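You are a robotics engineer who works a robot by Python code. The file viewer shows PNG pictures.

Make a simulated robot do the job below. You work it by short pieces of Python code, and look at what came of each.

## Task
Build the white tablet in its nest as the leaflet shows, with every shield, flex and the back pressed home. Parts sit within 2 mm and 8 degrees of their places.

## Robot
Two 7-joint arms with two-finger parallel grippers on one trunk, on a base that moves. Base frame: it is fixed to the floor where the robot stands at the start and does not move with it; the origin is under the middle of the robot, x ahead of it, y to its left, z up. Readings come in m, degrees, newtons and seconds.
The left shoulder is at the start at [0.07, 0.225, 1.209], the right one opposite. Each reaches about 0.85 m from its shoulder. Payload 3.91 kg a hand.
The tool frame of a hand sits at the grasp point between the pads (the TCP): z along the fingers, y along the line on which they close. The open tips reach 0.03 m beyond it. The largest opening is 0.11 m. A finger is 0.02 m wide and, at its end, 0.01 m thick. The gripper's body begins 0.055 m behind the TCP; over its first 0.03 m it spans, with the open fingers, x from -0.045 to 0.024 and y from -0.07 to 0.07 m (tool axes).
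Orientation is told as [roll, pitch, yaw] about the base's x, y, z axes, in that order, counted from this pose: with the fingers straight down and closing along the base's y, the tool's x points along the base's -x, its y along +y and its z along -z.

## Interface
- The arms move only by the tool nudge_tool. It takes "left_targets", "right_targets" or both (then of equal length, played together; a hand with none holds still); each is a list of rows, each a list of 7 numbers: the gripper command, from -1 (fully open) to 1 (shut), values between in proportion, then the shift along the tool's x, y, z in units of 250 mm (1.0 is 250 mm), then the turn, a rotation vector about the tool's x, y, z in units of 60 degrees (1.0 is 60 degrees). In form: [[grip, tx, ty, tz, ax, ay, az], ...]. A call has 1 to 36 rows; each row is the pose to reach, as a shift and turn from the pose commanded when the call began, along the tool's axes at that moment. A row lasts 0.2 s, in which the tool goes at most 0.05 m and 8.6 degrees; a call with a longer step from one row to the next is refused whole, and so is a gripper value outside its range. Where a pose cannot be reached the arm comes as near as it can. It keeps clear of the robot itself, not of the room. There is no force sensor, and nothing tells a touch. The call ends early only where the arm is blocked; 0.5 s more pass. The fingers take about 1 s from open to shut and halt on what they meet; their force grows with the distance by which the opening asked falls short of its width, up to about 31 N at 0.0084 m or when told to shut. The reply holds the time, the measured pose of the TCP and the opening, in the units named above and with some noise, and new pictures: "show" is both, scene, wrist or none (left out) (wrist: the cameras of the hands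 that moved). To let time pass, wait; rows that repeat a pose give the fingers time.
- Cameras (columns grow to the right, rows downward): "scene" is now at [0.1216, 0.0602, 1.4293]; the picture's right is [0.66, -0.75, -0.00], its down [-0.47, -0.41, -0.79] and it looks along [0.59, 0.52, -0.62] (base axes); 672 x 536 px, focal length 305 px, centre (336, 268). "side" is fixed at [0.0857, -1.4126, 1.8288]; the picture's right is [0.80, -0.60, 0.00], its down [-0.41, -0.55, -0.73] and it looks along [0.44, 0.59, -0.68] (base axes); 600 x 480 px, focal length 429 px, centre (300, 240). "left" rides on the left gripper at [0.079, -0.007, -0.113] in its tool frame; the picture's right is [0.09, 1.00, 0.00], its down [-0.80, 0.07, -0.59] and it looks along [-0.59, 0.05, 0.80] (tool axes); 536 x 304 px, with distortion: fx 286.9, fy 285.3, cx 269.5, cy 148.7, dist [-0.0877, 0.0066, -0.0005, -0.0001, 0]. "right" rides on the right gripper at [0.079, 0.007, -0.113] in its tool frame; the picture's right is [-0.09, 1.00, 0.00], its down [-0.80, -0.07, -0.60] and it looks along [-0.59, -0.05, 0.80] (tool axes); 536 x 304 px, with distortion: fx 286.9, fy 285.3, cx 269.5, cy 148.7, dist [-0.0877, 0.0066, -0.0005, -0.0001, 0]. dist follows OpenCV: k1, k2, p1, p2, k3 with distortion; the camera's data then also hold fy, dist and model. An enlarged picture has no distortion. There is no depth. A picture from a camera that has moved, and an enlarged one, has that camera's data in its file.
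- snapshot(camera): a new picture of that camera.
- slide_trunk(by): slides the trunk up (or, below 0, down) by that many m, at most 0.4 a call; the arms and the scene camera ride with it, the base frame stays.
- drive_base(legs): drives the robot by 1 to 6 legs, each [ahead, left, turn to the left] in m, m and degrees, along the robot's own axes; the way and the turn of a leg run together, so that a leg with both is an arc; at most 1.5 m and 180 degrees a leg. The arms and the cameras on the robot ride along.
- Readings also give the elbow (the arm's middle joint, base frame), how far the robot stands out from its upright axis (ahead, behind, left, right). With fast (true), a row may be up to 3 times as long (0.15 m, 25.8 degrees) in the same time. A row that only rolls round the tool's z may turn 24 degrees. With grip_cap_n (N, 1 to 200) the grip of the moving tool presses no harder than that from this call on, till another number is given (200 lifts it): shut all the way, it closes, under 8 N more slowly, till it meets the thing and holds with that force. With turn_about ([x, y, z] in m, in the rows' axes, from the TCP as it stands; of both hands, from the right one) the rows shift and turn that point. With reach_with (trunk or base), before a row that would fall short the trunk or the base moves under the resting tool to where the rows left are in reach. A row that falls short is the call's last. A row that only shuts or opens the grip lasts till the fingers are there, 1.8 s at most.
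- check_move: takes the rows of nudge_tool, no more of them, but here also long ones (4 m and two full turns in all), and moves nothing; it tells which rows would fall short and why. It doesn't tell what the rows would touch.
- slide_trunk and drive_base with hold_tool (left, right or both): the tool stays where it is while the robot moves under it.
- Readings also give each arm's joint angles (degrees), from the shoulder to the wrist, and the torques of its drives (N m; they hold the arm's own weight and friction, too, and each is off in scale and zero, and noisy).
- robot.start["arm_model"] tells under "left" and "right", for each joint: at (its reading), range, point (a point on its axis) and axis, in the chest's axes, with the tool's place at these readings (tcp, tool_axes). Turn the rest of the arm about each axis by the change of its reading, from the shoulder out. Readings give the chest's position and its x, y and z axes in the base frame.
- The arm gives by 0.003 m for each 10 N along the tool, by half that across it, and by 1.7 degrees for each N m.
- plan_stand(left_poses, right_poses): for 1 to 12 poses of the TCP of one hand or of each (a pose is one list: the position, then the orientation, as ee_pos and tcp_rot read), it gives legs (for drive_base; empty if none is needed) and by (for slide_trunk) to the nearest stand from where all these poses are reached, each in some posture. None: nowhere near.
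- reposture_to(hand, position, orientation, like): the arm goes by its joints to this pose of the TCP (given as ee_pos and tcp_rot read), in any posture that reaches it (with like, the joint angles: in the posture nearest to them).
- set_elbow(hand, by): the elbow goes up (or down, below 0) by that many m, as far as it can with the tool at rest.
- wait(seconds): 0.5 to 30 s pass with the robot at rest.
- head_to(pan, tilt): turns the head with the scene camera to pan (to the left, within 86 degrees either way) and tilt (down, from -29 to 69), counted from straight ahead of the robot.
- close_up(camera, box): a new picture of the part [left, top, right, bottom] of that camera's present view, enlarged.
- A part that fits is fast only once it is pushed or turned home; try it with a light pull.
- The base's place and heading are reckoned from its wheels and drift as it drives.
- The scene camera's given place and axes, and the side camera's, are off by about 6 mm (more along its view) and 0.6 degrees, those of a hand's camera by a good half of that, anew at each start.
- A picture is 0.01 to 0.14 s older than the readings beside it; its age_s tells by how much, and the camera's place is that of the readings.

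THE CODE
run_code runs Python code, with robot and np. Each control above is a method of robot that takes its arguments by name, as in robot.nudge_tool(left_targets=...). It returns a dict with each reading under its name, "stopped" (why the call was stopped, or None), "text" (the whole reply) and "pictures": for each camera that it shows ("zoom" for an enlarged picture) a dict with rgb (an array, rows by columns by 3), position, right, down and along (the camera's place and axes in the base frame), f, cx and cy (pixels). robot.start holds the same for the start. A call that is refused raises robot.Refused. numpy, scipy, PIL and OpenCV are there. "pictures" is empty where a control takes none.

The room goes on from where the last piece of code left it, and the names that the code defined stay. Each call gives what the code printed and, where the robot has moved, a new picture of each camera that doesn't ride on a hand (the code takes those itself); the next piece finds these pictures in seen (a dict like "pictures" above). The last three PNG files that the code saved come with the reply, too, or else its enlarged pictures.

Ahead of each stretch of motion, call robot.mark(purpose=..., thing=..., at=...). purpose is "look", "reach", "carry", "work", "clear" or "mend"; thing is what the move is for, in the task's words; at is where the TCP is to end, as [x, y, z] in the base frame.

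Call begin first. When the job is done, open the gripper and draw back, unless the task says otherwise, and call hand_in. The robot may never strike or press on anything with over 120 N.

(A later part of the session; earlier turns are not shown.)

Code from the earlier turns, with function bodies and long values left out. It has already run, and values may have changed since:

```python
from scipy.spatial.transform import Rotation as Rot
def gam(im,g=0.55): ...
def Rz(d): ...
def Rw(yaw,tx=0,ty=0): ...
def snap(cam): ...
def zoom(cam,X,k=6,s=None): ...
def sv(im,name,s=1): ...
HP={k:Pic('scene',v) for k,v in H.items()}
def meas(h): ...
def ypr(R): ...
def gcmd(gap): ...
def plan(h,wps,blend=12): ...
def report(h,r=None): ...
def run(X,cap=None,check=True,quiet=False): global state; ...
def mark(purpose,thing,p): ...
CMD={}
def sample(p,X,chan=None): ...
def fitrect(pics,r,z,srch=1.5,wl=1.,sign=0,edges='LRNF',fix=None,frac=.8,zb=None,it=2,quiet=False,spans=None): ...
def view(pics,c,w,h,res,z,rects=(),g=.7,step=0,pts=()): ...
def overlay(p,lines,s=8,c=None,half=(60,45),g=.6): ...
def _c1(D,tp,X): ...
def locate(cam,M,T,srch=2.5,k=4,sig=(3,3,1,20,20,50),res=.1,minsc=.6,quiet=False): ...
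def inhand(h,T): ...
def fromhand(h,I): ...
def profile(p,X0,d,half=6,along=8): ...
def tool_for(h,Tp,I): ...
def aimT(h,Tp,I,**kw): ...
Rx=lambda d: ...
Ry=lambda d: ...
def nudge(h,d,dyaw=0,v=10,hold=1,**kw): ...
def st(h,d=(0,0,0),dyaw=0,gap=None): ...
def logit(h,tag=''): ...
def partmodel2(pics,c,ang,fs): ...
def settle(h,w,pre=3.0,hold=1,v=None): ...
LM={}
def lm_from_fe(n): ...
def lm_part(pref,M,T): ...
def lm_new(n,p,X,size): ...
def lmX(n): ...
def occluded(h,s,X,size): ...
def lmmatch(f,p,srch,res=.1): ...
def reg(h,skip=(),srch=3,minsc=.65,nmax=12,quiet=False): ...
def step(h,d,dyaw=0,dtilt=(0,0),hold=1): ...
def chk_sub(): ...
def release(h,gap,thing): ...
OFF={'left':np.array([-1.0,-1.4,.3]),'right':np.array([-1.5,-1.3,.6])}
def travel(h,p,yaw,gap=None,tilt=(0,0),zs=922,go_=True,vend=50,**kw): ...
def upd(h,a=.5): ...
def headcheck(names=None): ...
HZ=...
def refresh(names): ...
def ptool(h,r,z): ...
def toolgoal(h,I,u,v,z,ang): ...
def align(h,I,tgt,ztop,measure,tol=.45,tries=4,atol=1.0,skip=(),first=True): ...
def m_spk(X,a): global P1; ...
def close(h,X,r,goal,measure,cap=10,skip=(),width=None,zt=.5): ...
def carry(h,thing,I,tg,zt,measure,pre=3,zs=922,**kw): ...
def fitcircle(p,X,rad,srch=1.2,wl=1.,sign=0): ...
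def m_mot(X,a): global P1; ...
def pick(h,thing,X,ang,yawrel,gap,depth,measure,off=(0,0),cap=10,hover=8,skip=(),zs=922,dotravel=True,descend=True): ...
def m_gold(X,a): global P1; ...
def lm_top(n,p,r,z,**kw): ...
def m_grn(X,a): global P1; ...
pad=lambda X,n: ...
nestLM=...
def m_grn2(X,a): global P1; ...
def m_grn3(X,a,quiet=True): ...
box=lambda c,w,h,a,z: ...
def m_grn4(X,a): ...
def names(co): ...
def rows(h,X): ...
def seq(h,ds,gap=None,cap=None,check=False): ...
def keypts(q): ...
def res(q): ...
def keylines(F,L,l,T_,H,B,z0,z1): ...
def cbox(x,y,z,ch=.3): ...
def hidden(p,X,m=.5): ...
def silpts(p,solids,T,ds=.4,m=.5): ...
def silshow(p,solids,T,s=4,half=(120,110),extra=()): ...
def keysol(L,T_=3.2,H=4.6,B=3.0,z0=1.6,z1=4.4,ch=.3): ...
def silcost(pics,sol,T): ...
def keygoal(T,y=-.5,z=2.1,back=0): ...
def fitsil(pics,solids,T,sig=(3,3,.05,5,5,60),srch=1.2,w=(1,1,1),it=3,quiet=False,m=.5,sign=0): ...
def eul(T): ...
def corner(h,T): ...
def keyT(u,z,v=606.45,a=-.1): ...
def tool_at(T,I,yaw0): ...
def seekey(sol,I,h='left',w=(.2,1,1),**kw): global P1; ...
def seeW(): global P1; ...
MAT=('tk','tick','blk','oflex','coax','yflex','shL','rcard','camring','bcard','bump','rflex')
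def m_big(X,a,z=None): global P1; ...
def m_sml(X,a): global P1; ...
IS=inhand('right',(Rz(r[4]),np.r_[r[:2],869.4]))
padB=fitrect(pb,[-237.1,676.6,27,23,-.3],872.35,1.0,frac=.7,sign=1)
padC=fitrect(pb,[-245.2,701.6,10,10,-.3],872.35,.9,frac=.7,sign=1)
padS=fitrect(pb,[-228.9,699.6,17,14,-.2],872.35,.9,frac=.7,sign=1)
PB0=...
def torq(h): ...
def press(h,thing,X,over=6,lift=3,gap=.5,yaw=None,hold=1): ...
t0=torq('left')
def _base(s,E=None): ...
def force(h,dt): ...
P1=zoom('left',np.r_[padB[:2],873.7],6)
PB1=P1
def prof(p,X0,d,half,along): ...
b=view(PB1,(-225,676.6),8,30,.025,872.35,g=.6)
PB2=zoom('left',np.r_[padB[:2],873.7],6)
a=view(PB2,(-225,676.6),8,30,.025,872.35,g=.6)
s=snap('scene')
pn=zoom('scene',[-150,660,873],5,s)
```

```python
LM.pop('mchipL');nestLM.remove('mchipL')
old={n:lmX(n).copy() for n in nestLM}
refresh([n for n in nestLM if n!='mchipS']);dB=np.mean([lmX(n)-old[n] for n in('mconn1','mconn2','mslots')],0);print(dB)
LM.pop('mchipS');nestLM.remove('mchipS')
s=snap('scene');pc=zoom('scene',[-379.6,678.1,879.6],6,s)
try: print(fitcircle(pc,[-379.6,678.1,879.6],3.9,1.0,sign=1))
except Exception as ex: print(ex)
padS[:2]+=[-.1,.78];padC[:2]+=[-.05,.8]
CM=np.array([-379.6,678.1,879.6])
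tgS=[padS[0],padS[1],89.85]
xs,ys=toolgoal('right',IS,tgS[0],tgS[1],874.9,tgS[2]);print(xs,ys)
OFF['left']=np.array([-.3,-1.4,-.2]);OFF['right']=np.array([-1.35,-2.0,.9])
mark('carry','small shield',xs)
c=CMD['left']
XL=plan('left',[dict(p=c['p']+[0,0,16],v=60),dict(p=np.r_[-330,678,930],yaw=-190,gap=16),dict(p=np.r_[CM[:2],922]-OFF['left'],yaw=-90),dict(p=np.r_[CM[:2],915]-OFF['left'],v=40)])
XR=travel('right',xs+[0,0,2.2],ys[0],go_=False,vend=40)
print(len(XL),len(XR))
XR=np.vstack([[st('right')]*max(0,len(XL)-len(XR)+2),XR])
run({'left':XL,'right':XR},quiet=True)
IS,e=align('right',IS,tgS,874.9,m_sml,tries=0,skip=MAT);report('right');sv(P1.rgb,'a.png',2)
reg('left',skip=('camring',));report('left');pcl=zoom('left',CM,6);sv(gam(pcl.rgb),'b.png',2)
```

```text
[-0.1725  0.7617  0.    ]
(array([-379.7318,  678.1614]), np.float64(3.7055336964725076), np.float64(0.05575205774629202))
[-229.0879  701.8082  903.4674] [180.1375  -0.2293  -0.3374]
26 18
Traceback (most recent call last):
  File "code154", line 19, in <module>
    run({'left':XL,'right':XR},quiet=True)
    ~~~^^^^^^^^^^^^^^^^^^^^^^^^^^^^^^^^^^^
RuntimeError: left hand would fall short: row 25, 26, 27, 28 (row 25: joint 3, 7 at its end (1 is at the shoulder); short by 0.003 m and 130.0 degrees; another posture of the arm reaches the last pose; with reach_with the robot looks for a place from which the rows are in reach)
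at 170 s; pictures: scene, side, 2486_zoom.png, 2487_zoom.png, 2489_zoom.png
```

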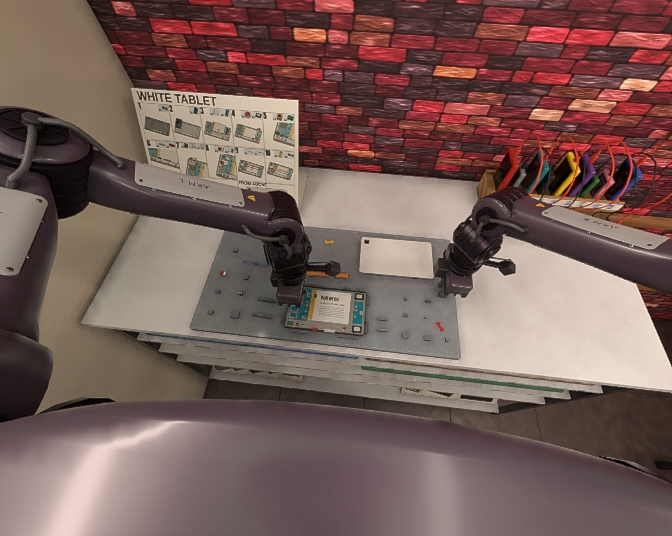

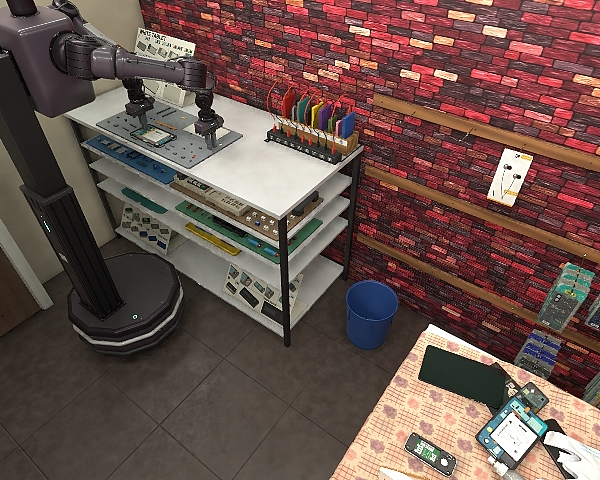

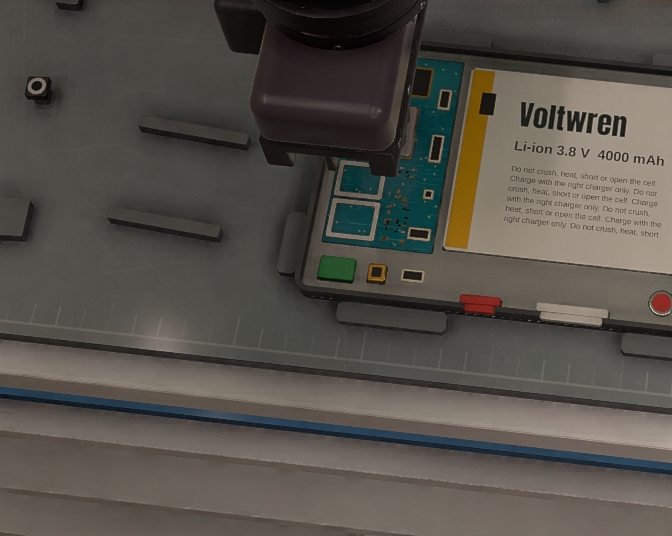

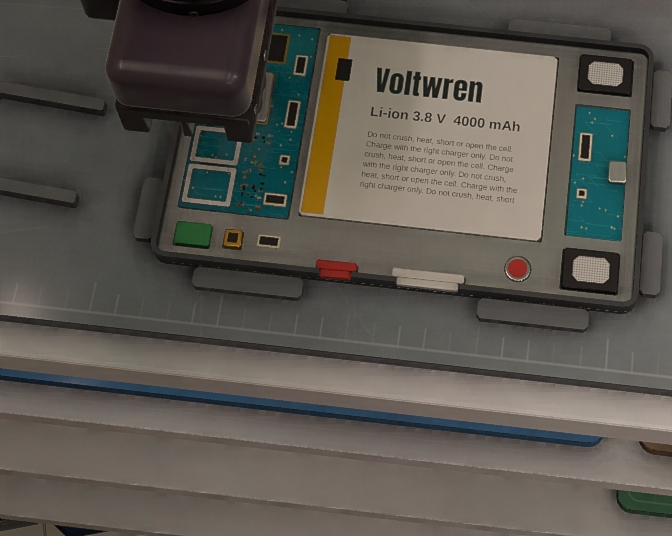

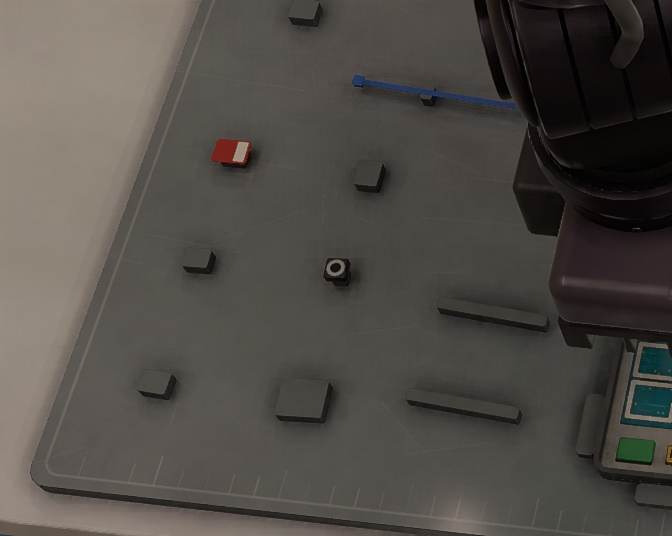

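```python
def rows(h,X):
    c=CMD[h];Ra=Rw(c['yaw'],*c['tilt']);out=[];pv=np.zeros(3)
    for x in X:
        rv=Rot.from_matrix(Ra.T@Rw(x[3],x[4],x[5])).as_rotvec();n=np.linalg.norm(rv)
        if n>1e-6 and np.linalg.norm(rv*(1-2*np.pi/n)-pv)<np.linalg.norm(rv-pv): rv=rv*(1-2*np.pi/n)
        pv=rv;out.append([gcmd(x[6])]+[float(v) for v in Ra.T@(x[:3]-c['p'])/250]+[float(v) for v in rv/np.radians(60)])
    return out
solC=[cbox((-4.5,4.5),(-4.5,4.5),(-4.5,0),.4)]
TC=fitsil(pc,solC,(Rz(3),np.array([-379.7,678.15,879.6])),sig=(.3,.3,.05,1,1,100),w=(1,0,0),sign=-1,srch=.9);aC=eul(TC)[0]
c=CMD['left']
XL=plan('left',[dict(p=c['p']+[0,0,16],v=60),dict(p=np.r_[-330,678,930],yaw=-190,gap=16),dict(p=np.r_[CM[:2],922]-OFF['left'],yaw=-90+aC),dict(p=np.r_[CM[:2],915]-OFF['left'],v=40)])
XR=travel('right',xs+[0,0,2.2],ys[0],go_=False,vend=40)
XR=np.vstack([[st('right')]*max(0,len(XL)-len(XR)+2),XR])
run({'left':XL,'right':XR},quiet=True)
IS,e=align('right',IS,tgS,874.9,m_sml,tries=0,skip=MAT);report('right');sv(P1.rgb,'a.png',2)
reg('left',skip=('camring',));report('left');pcl=zoom('left',CM,6);sv(gam(pcl.rgb),'b.png',2)
```

```text
sil [-379.88  678.28  879.6 ] zyx [5.31 0.   0.  ] n 76 med 0.11
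0 err [0.47 0.97 3.46] ang 0.18 off [-0.57 -1.25  2.17] inhand [-1.21 -0.04 28.58]
right t=176.5 tcp [-228.3   702.56  906.94] ypr [179.95   0.35  -0.08] meas-cmd [-0.57 -1.25  2.17] [-0.18  0.35 -0.08] gap 15.4 q [  76  -16 -114   53  -66    0  -19] chestz 1.367 
reg [-0.34 -0.33 -1.07  0.12  0.12 -0.28] sd [0.06 0.09 0.1 ] {'rcard': 0.01, 'tk-400': 0.03, 'tk-350': 0.02}
left t=176.5 tcp [-379.25  677.67  915.06] ypr [-84.82   0.08  -0.17] meas-cmd [ 0.05 -1.83 -0.14] [-0.13  0.08 -0.17] gap 15.8 q [  70   55 -100   98  -65  -15   47] chestz 1.367
at 176 s; pictures: scene, side, a.png, b.png
```

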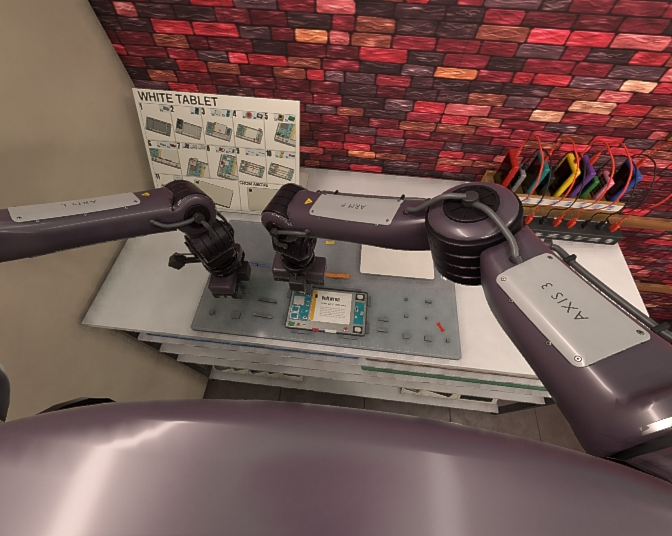

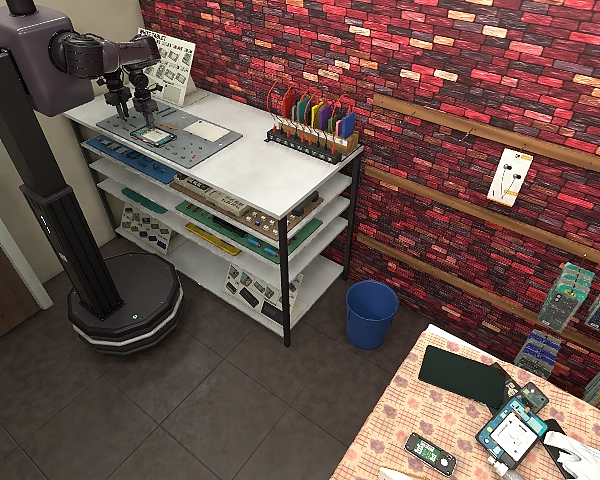

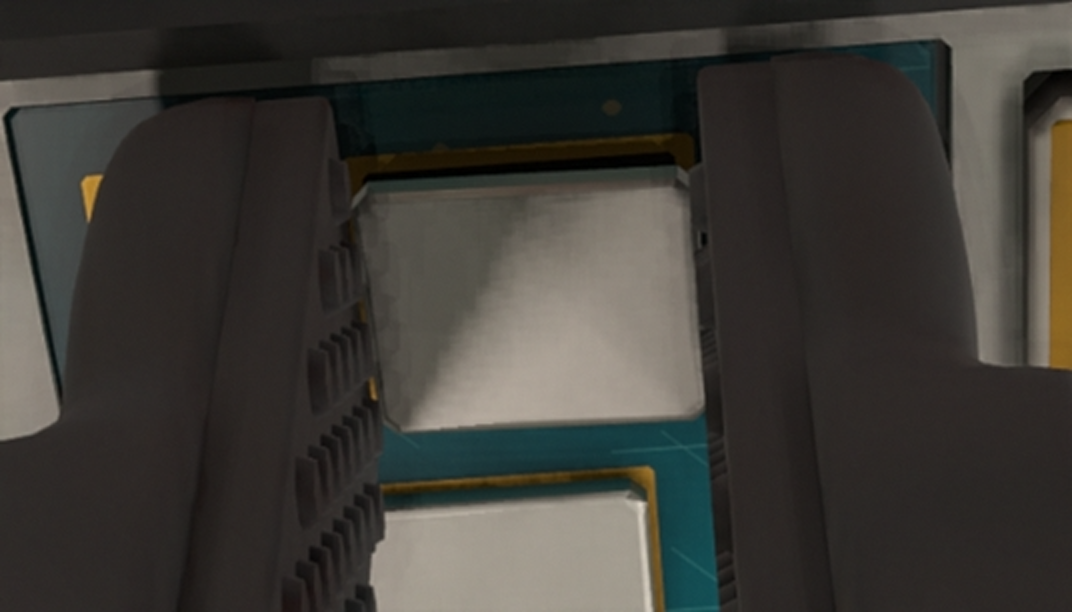

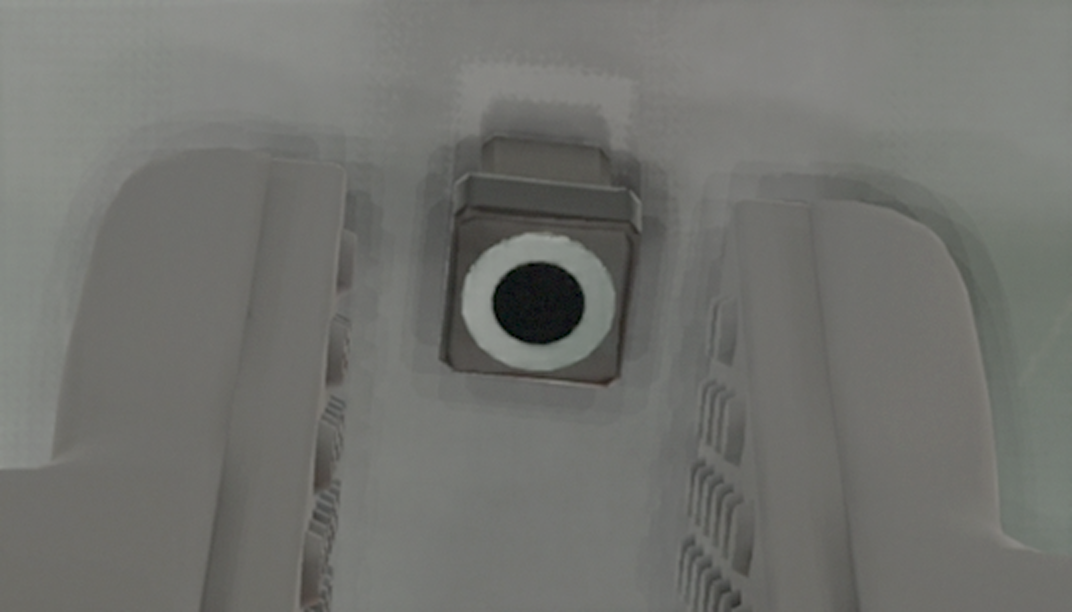

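```python
def m_cam(X,a):
    global P1
    P1=zoom('left',X,6);c_,rad,res_=fitcircle(P1,X,2.25,.8,sign=-1);c_,rad,res_=fitcircle(P1,np.r_[c_,X[2]],2.25,.5,sign=-1);return np.r_[c_,rad,a]
rC=m_cam(CM,aC);print(rC);Tc=fitsil(P1,solC,(Rz(aC),np.r_[rC[:2],879.6]),sig=(.1,.1,.05,1,1,60),w=(1,0,0),srch=.5)
upd('left');goalC=np.r_[rC[:2],879.6+29.9-1.75]
IS=(IS[0],IS[1]-[.22,0,0])
xs,ys=toolgoal('right',IS,tgS[0],tgS[1],875.1,tgS[2]);dR=xs-OFF['right']-CMD['right']['p'];dL=goalC-OFF['left']-CMD['left']['p'];print(dR,dL)
run({'left':np.array([st('left',dL*[1,1,.5]),st('left',dL),st('left',dL)]),'right':np.array([st('right',dR*[1,1,.5]),st('right',dR),st('right',dR)])},check=False,quiet=True)
reg('right',skip=MAT,quiet=True);upd('right');report('right');T=fromhand('right',IS);print(T[1]-np.r_[tgS[:2],873.9]);P1=zoom('right',T[1],6);a1=P1.rgb
reg('left',skip=('camring',),quiet=True);upd('left');report('left');print(m_cam(CM,aC),goalC)
sv(np.vstack([a1,gam(P1.rgb)]),'a.png',1.6)
```

```text
[-379.8367  678.1962    2.2659    5.3086]
sil [-379.82  678.17  879.6 ] zyx [5.92 0.   0.  ] n 92 med 0.148
[-0.365  -0.2486 -2.636 ] [-0.4094  0.3117 -7.2783]
right t=177.3 tcp [-228.84  702.03  904.  ] ypr [179.98   0.32  -0.13] meas-cmd [-0.73 -1.53  1.87] [-0.15  0.32 -0.13] gap 15.4 q [  75  -16 -114   52  -66    0  -19] chestz 1.367 
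[-0.0452  0.1969  1.527 ]
left t=177.3 tcp [-380.1   677.86  908.08] ypr [-84.8    0.08  -0.25] meas-cmd [-0.39 -1.95  0.16] [-0.11  0.08 -0.25] gap 15.8 q [  70   54 -100   97  -64  -15   46] chestz 1.367 
[-379.8524  678.212     2.269     5.3086] [-379.8367  678.1962  907.75  ]
at 177 s; pictures: scene, side, a.png
```

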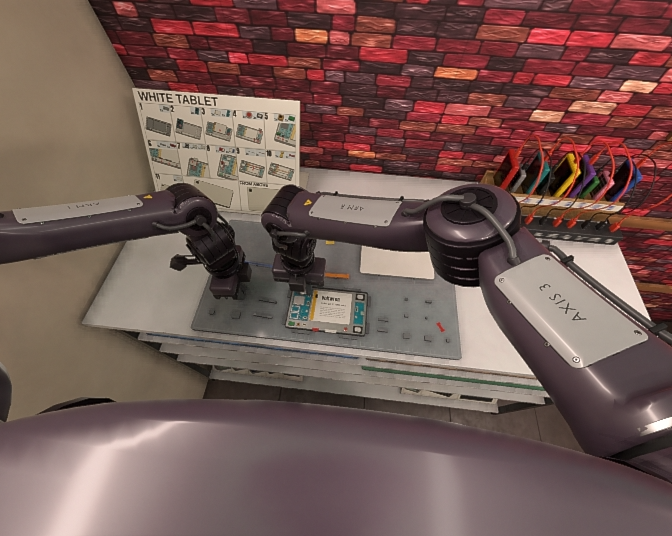

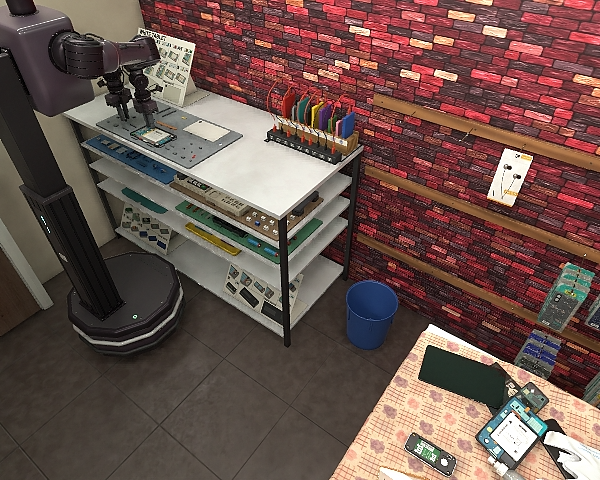

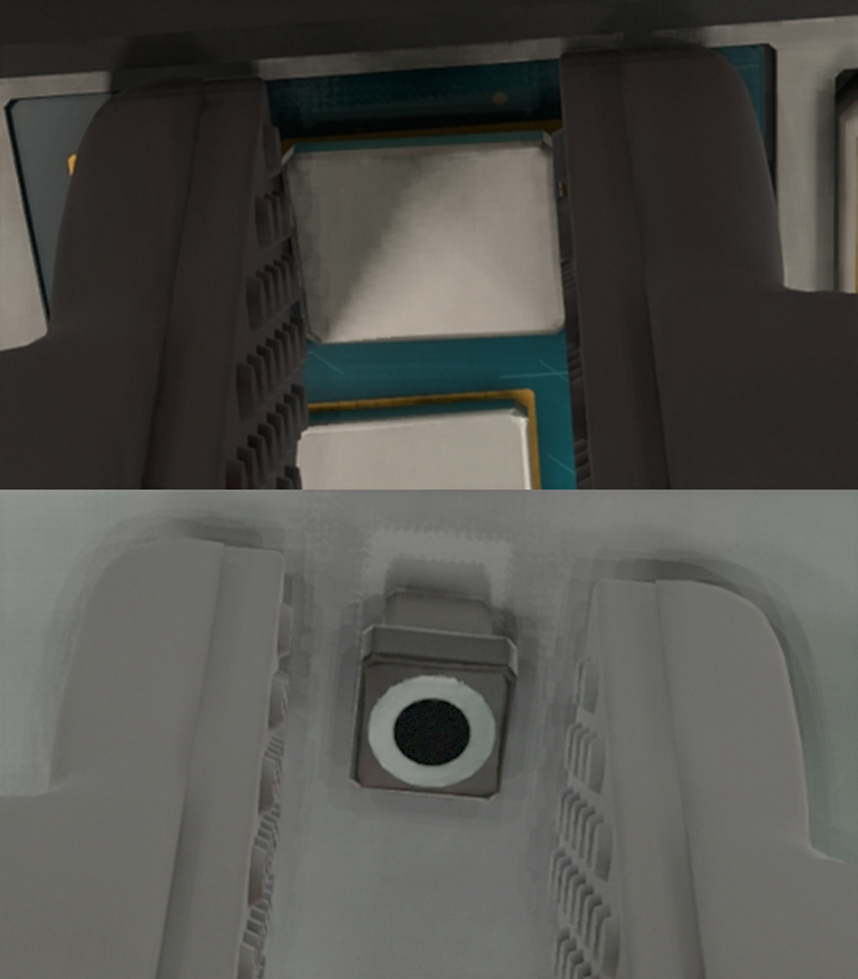

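```python
mark('clear','small shield',meas('right')[0])
run({'left':np.array([st('left',gap=0)]),'right':np.array([st('right',gap=19.5)])},10,check=False,quiet=True)
reg('right',skip=MAT,quiet=True);upd('right');report('right');r=m_sml(np.r_[padS[:2],873.9],90);print(r,padS);a1=P1.rgb;PS0=P1
reg('left',skip=('camring',),quiet=True);upd('left');report('left');r=m_cam(np.r_[meas('left')[0][:2]*[0,1]+[-379.85,0],879.6],aC);print(r)
aC=ypr(meas('left')[1])[0]+90;IC=inhand('left',(Rz(aC),np.r_[r[:2],879.6]));print(IC[1])
sv(np.vstack([a1,gam(P1.rgb)]),'a.png',1.6)
```

```text
right t=178.2 tcp [-229.31  702.    904.34] ypr [180.     0.32  -0.17] meas-cmd [-1.2  -1.56  2.21] [-0.14  0.32 -0.17] gap 19.3 q [  75  -16 -114   52  -66    0  -19] chestz 1.367 
[-229.0108  700.7264   12.2167   16.0759   90.1652] [-228.9888  700.3382   17.005    13.9909   -0.1176]
left t=178.2 tcp [-379.76  678.28  907.95] ypr [-84.77   0.22  -0.29] meas-cmd [-0.05 -1.54  0.03] [-0.08  0.22 -0.29] gap 8.3 q [  70   54 -100   97  -64  -15   46] chestz 1.367 
[-379.3422  678.1543    2.2767    5.3086]
[-0.2606 -0.0496 28.3504]
at 178 s; pictures: scene, side, a.png
```

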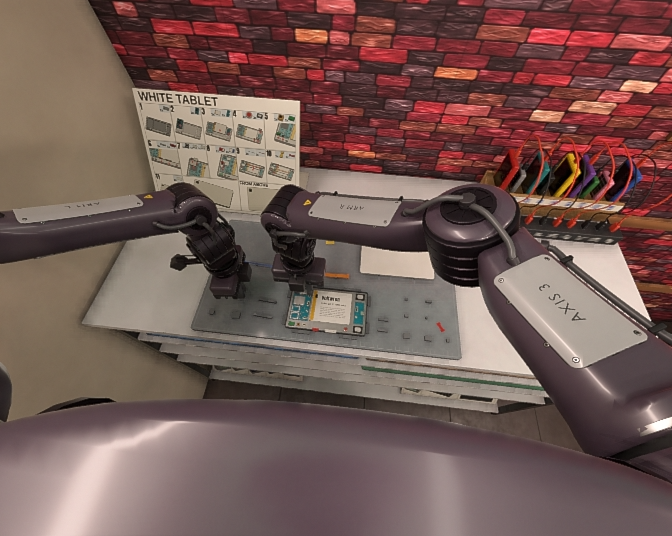

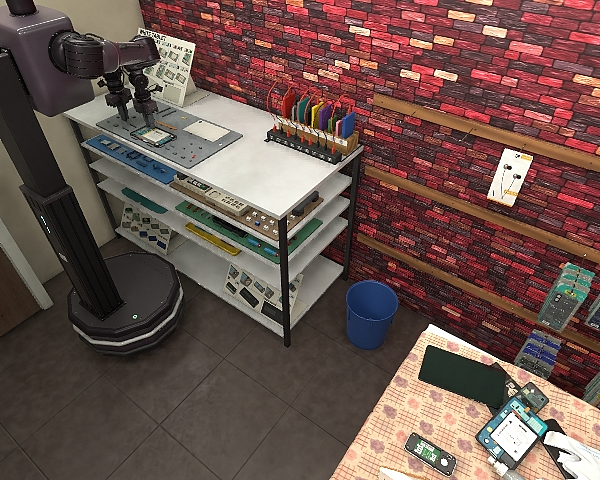

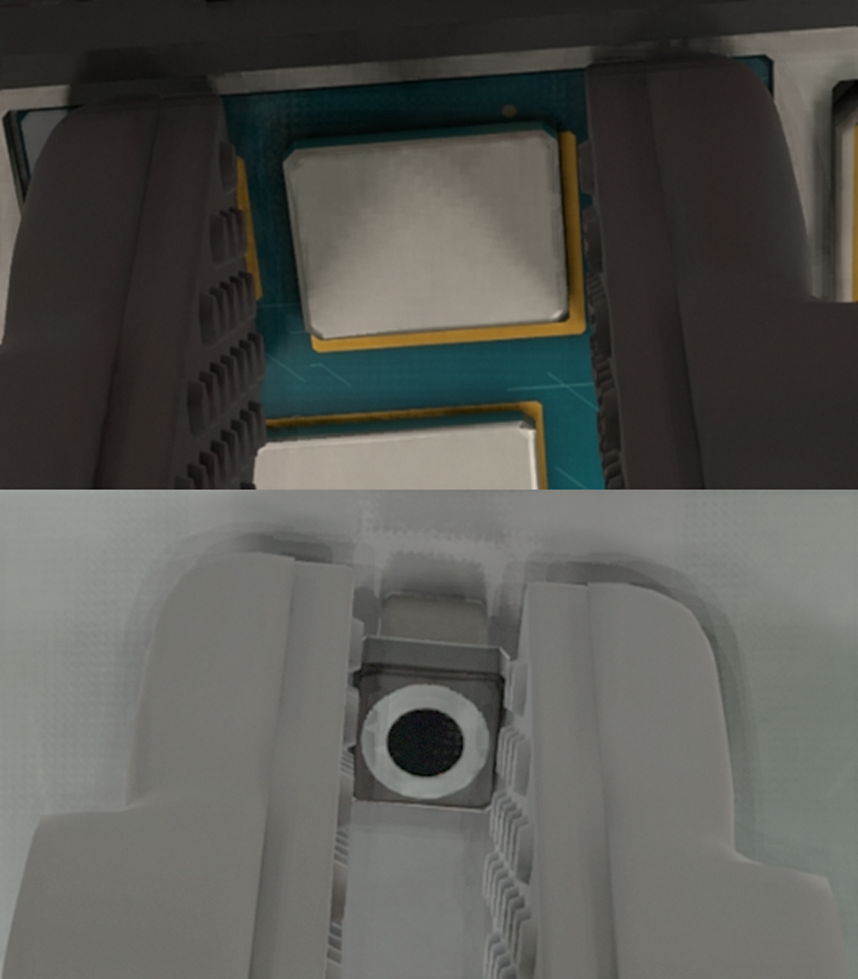

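```python
solS=[cbox((-8,8),(-6.5,6.5),(-1.6,0),.4)]
print(profile(PS0,(-229,700.5,872.35),(1,0,0),11,3));print(profile(PS0,(-229,700.5,872.35),(0,1,0),10,4))
print(profile(PS0,(-229,700.5,873.9),(1,0,0),11,3));print(profile(PS0,(-229,700.5,873.9),(0,1,0),10,4))
sv(overlay(PS0,[(box(padS,17,14,padS[4],872.35),(0,255,255)),(box(padS,16,13,padS[4],873.6),(255,0,255))],s=4,c=np.r_[padS[:2],873],half=(130,100)),'a.png')
s=snap('scene');pb=zoom('scene',[-235,690,872.3],6,s);sv(view(pb,(-232,690),44,44,.06,873.9,step=5),'b.png')
```

```text
[(-239.55, -55.8), (-239.05, -6.5), (-238.8, 2.6), (-238.5, 2.2), (-238.25, -6.9), (-237.55, -8.1), (-237.2, 105.0), (-236.95, -3.6), (-236.75, 26.3), (-235.45, 2.1), (-234.85, 3.6), (-234.65, 3.4), (-234.2, 2.4), (-233.8, 4.1), (-233.35, 2.8), (-233.05, 3.6), (-232.6, 3.4), (-232.25, 3.1), (-231.8, 2.1), (-231.4, 2.1), (-231.2, 2.3), (-230.9, 2.7), (-229.15, -1.7), (-228.5, -1.8), (-227.6, -2.2), (-226.85, -3.2), (-226.3, -2.2), (-225.65, -3.3), (-225.15, -3.9), (-224.55, -4.6), (-224.1, -3.1), (-223.3, -2.9), (-222.6, -1.7), (-222.25, 1.8), (-221.65, -18.6), (-220.95, -103.0), (-220.65, 45.7), (-219.9, -74.0), (-219.7, 9.0), (-219.45, -7.3), (-218.85, 9.5), (-218.5, -6.3)]
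[(691.9, -4.9), (692.15, -5.4), (692.5, 89.1), (693.35, -37.3), (693.7, 64.7), (697.55, -1.8), (698.05, -1.9), (699.0, -2.1), (699.5, -1.9), (699.95, -2.1), (700.65, -2.3), (701.35, -3.1), (701.9, -4.3), (702.6, -4.3), (703.35, -2.9), (703.85, -3.0), (704.45, -2.8), (704.95, -3.2), (706.05, -19.4), (706.6, -63.5), (707.2, -21.8), (707.7, 5.0), (708.2, 4.8), (708.8, 4.7), (709.85, -6.3), (710.15, -10.8)]
[(-239.8, 28.2), (-239.35, -54.4), (-238.85, -5.8), (-238.6, 2.1), (-238.1, -8.2), (-237.35, -8.9), (-237.05, 105.4), (-236.55, 28.7), (-235.8, 2.0), (-235.55, 2.1), (-235.0, 3.5), (-234.75, 4.0), (-234.45, 3.8), (-234.1, 2.8), (-233.65, 4.4), (-233.25, 2.8), (-232.9, 3.6), (-232.5, 3.2), (-232.05, 2.5), (-231.7, 1.6), (-231.45, 1.6), (-231.0, 1.7), (-230.8, 1.6), (-229.1, -1.8), (-227.55, -2.6), (-226.8, -2.6), (-225.6, -3.5), (-225.15, -4.0), (-224.55, -4.6), (-224.05, -3.3), (-223.3, -3.4), (-222.6, -2.8), (-221.6, -18.4), (-220.95, -102.7), (-220.7, 45.5), (-219.95, -76.9), (-219.7, 10.0), (-219.5, -7.3), (-218.8, 14.0), (-218.5, -8.0)]
[(692.15, -1.5), (692.75, -5.0), (693.1, -5.4), (693.45, 90.5), (694.3, -37.5), (694.6, 65.9), (698.45, -1.7), (698.95, -2.0), (699.85, -2.1), (700.15, -1.6), (700.4, -1.8), (700.8, -2.0), (701.5, -2.5), (702.2, -3.1), (702.75, -4.4), (703.4, -4.2), (704.2, -2.9), (704.65, -3.2), (705.25, -2.8), (705.75, -3.1), (706.85, -19.6), (707.4, -64.6), (708.0, -21.9), (708.5, 4.9), (709.0, 5.0), (709.55, 4.8)]
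at 178 s; pictures: a.png, b.png
```

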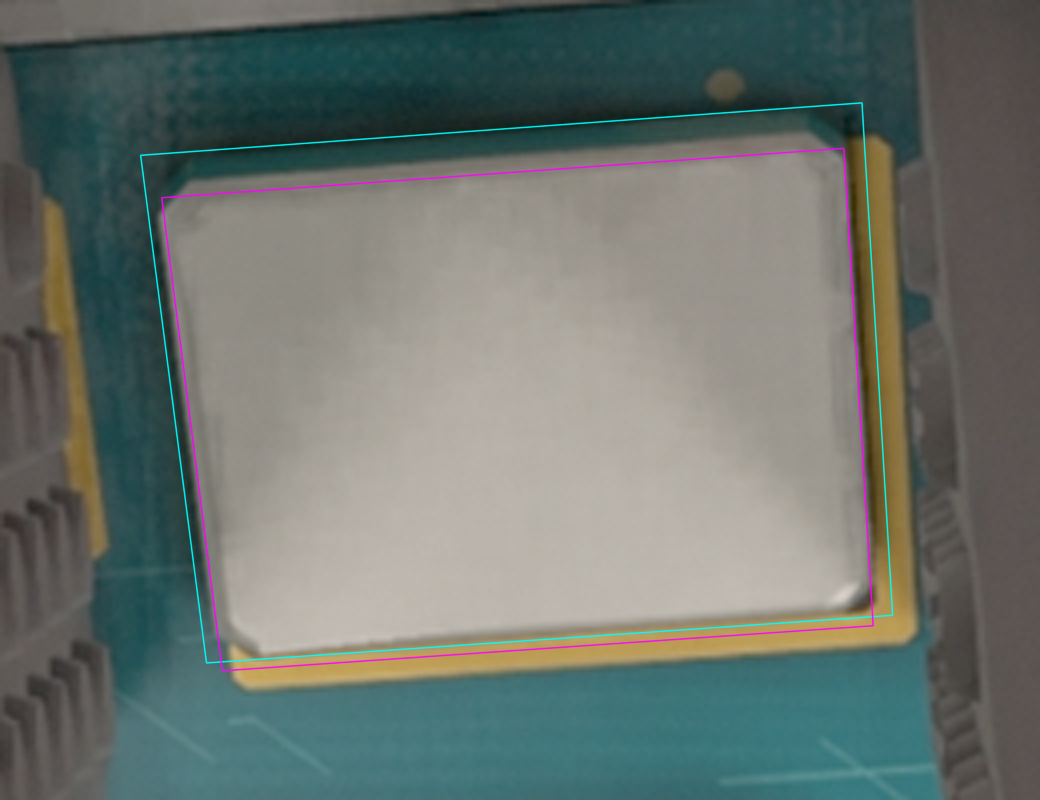

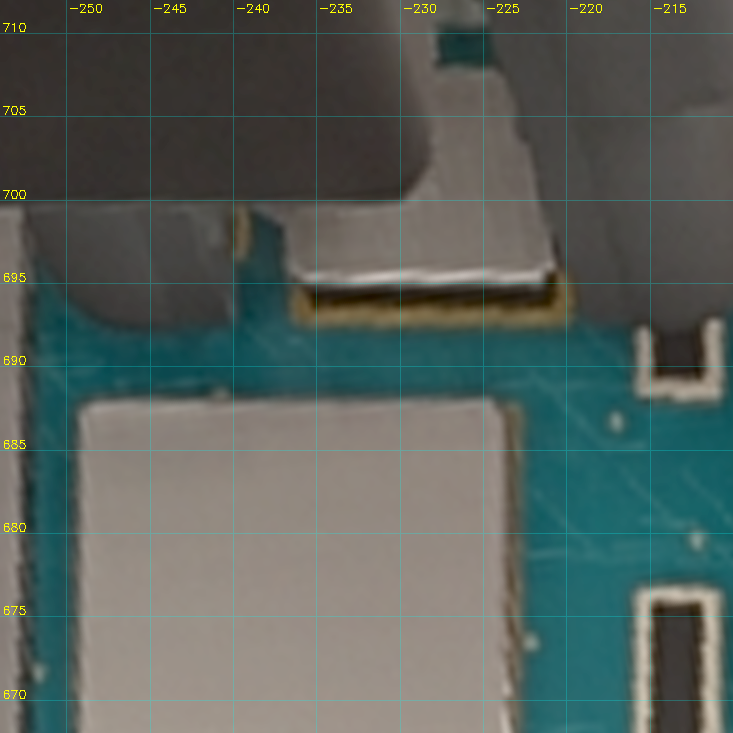

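```python
headcheck(nestLM);refresh([n for n in nestLM if n not in('mconn1','batf4')])
h='right';OFF[h]=np.array([-1.0,-1.55,2.0]);t0R=torq(h)
mark('work','small shield',[-228.4,699.6,903.8])
p=np.array([-229.05,700.85,873.95+29.9])-OFF[h];c=CMD[h];S=lambda d,g=.5: np.r_[p+d,c['yaw'],c['tilt'],g]
R_=[S([0,.5,3],19.5),S([0,0,3],8),S([0,0,3]),S([0,0,1]),S([0,0,-.6]),S([0,0,-.6]),S([.3,-.7,-.6]),S([.6,-1.4,-.7]),S([.6,-1.4,-2.5]),S([.6,-1.4,-4.5]),S([.6,-1.4,-6.3]),S([.6,-1.4,-6.3])]
run({h:np.array(R_)},check=False,quiet=True)
reg(h,skip=MAT,quiet=True);report(h);print(force(h,torq(h)-t0R)[0])
P1=zoom(h,np.r_[padS[:2],873.9],6);sv(P1.rgb,'a.png',2)
```

```text
{'nconn': (0.98, (0.0, -0.0)), 'batf0': (0.97, (-0.0, 0.0)), 'batf1': (0.99, (-0.0, -0.0)), 'batf2': (0.91, (-0.0, -0.0)), 'batf3': (0.91, (-0.0, -0.0)), 'batf4': (0.98, (-0.0, -0.0)), 'mconn1': (0.54, (0.7, -0.3)), 'mconn2': (0.85, (0.7, -0.2)), 'mconn4': (0.81, (0.7, -0.2)), 'mslots': (0.9, (0.7, -0.1)), 'subf0': (0.92, (-0.0, -0.0)), 'subf1': (0.85, (-0.0, 0.0)), 'subf2': (0.94, (0.0, 0.0)), 'subf3': (0.8, (-0.0, 0.0)), 'spk1': (0.99, (-0.0, -0.0)), 'spk2': (0.94, (-0.0, -0.0)), 'mot': (0.73, (-0.0, -0.0)), 'blkA': (0.95, (-0.0, 0.0)), 'blkB': (0.98, (-0.0, -0.0)), 'goldin': (0.85, (0.0, -0.0)), 'grn': (0.93, (-0.1, -0.0)), 'redkey': (0.92, (-0.0, -0.0))}
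right t=181.8 tcp [-228.73  699.24  904.33] ypr [180.1    0.38   0.06] meas-cmd [-1.28 -1.76  8.78] [-0.04  0.38  0.06] gap 0.1 q [  75  -16 -114   52  -66    0  -19] chestz 1.365 
[-0.5535 -0.5981 17.3728]
at 184 s; pictures: scene, side, a.png
```

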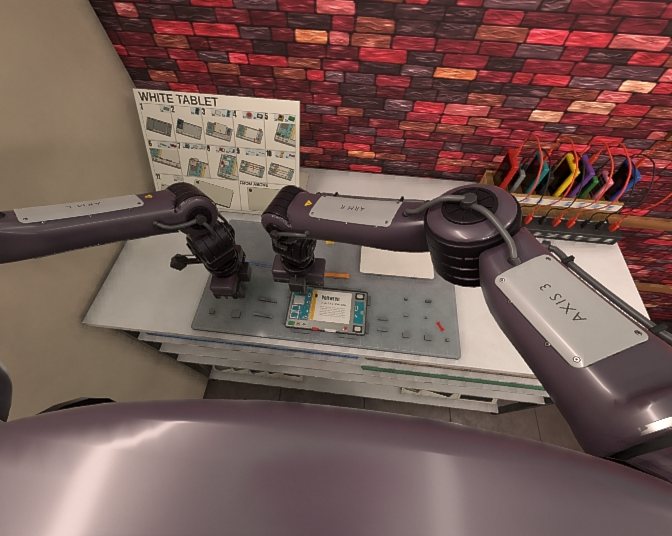

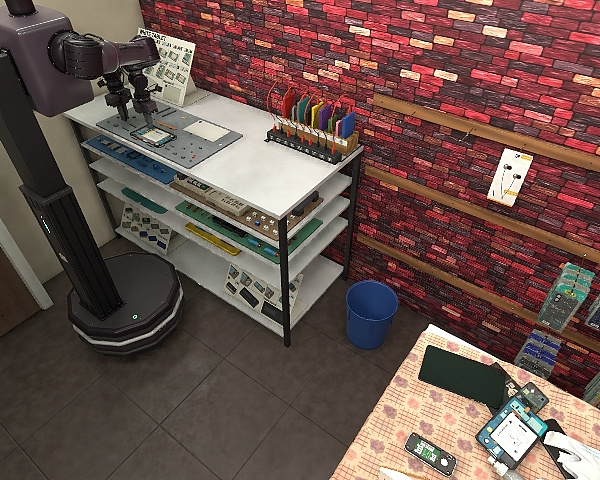

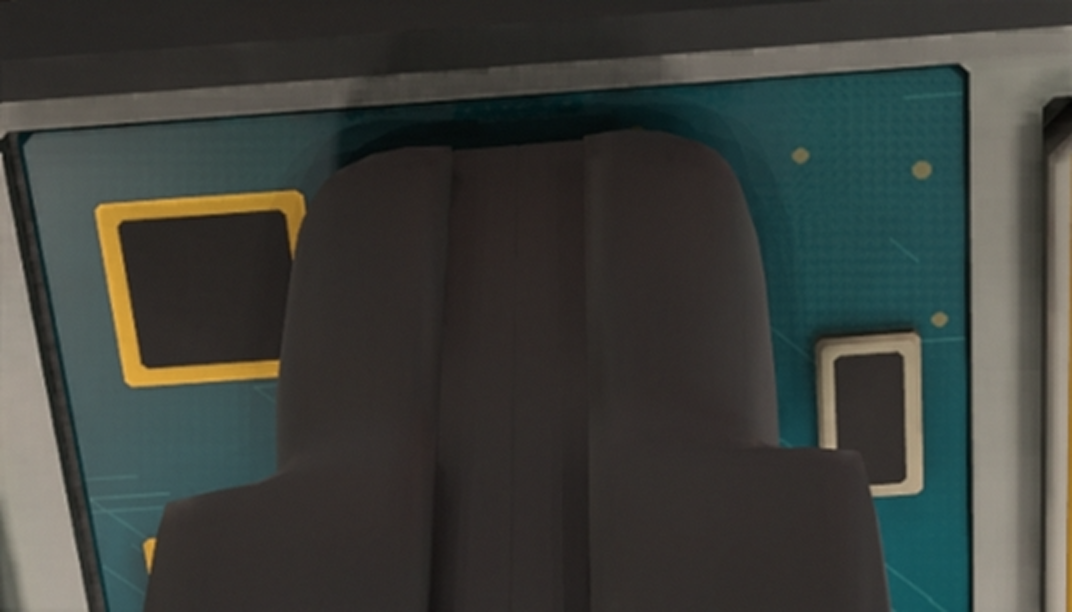

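```python
print(lmX('bcard'))
BC=np.array([125.5,785,868.9]);rb=fitrect(HZ['R'],[125.5,785,15,12,142],868.9,1.5,frac=.7)
sv(view(HZ['R'],rb[:2],30,30,.06,868.9,rects=[rb],step=5),'b.png')
OFF['right']=np.array([-1.0,-.6,1.0])
mark('reach','white and blue card',[rb[0],rb[1],898.1])
travel('right',[rb[0],rb[1],906],rb[4]+90,20,quiet=True)
s=snap('scene');headcheck(nestLM);refresh(nestLM)
pb=zoom('scene',[-235,690,872.3],6,s)
padC=fitrect(pb,[-244.3,702.2,10,10,-.3],872.35,.9,frac=.7,sign=1)
sv(view(pb,(-232,686),56,56,.06,873.9,step=5),'a.png')
```

```text
[126.2154 785.1868 868.5862]
rect [126.2  784.74  13.92  12.   142.32] res {'F': (9, 0.03), 'L': (10, 0.01), 'N': (7, 0.02), 'R': (7, 0.01)}
{'nconn': (0.98, (-0.1, 0.1)), 'batf0': (0.98, (-0.1, 0.1)), 'batf1': (0.98, (-0.1, 0.1)), 'batf2': (0.91, (-0.2, 0.1)), 'batf3': (0.92, (-0.2, 0.1)), 'batf4': (0.97, (-0.1, 0.1)), 'mconn1': (0.92, (0.6, -0.1)), 'mconn2': (0.85, (-0.1, 0.1)), 'mconn4': (0.83, (-0.1, 0.1)), 'mslots': (0.91, (-0.1, 0.1)), 'subf0': (0.91, (-0.1, 0.1)), 'subf1': (0.83, (-0.1, 0.1)), 'subf2': (0.93, (-0.1, 0.1)), 'subf3': (0.81, (-0.2, 0.1)), 'spk1': (0.98, (-0.1, 0.1)), 'spk2': (0.94, (-0.1, 0.1)), 'mot': (0.73, (-0.1, 0.1)), 'blkA': (0.96, (-0.0, -0.0)), 'blkB': (0.98, (-0.0, -0.0)), 'goldin': (0.85, (-0.1, 0.2)), 'grn': (0.93, (-0.1, 0.1)), 'redkey': (0.93, (-0.1, 0.1))}
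rect [-244.43  702.32   10.      9.92   -0.24] res {'F': (10, 0.05), 'L': (10, 0.07), 'N': (10, 0.07), 'R': (10, 0.07)}
at 188 s; pictures: scene, side, b.png, a.png
```

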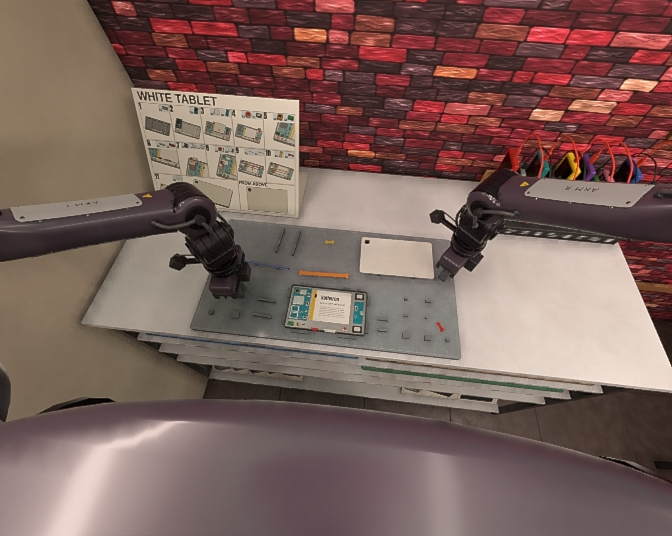

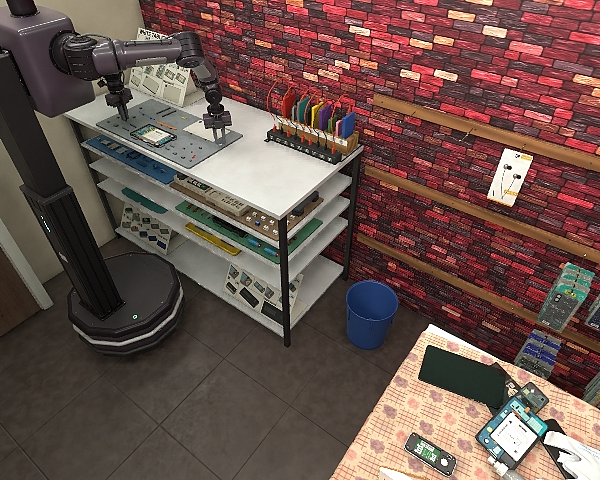

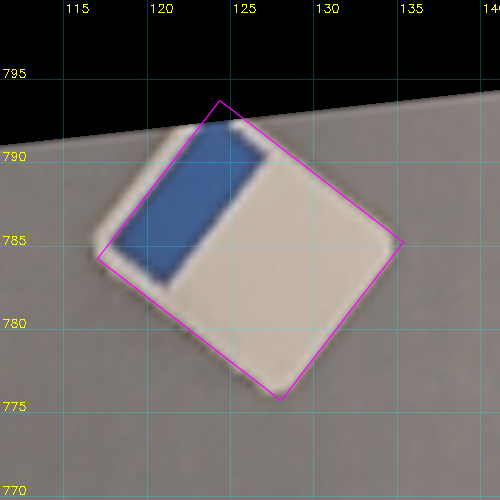

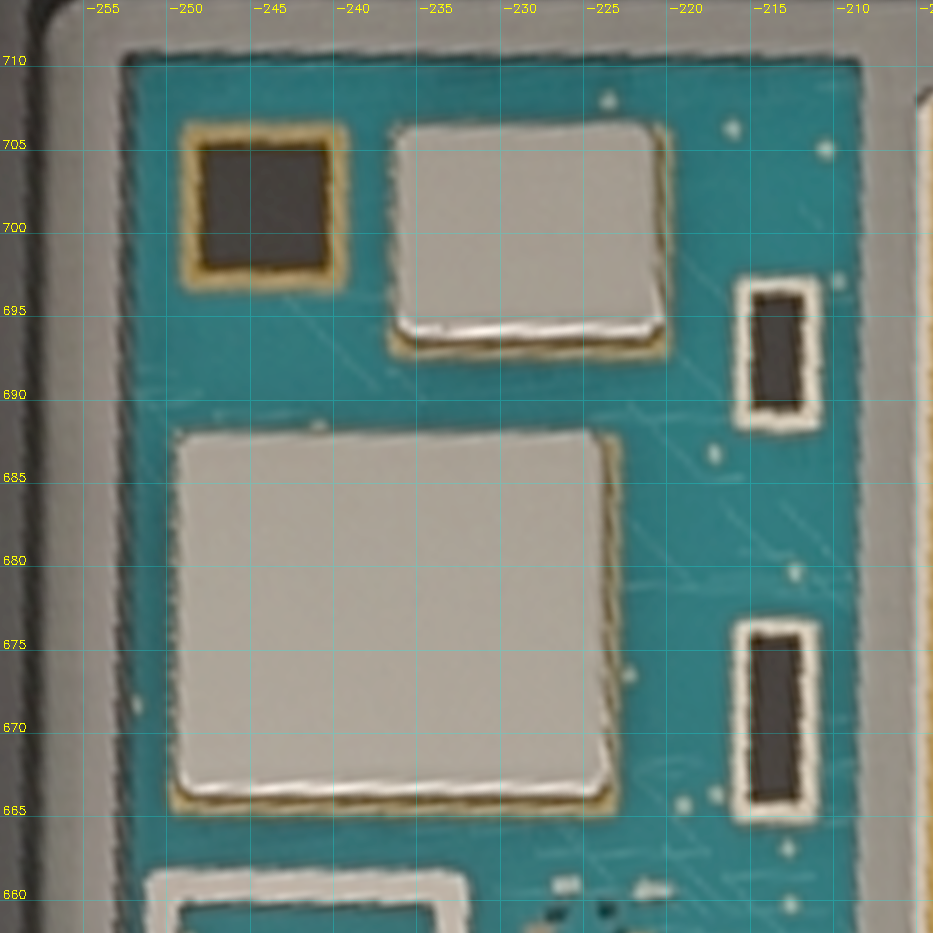

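```python
lm_new('shB',pb,[-236.6,677.2,873.9],(28,25));lm_new('shS',pb,[-228.5,700.2,873.9],(18,15));LM.pop('shB');LM.pop('shS')
reg('right');report('right');P1=zoom('right',BC,6)
rb=fitrect(P1,[125.8,785.05,15,12,142.3],868.9,.7,frac=.7,sign=1);print(lmX('bcard'))
sv(gam(P1.rgb),'a.png',2);sv(gam(snap('right').rgb),'b.png',2)
```

```text
NO LANDMARKS ['blkA']
right t=187.9 tcp [126.63 784.39 904.92] ypr [232.19   0.     0.06] meas-cmd [-0.57 -0.95 -0.08] [-0.13  0.    0.06] gap 20.3 q [  88   31 -128   74  -51    8  -95] chestz 1.365 
rect [125.94 785.44  15.68  12.39 142.61] res {'F': (5, 0.05), 'L': (4, 0.12), 'N': (7, 0.04), 'R': (8, 0.14)}
[126.2154 785.1868 868.5862]
at 188 s; pictures: a.png, b.png
```

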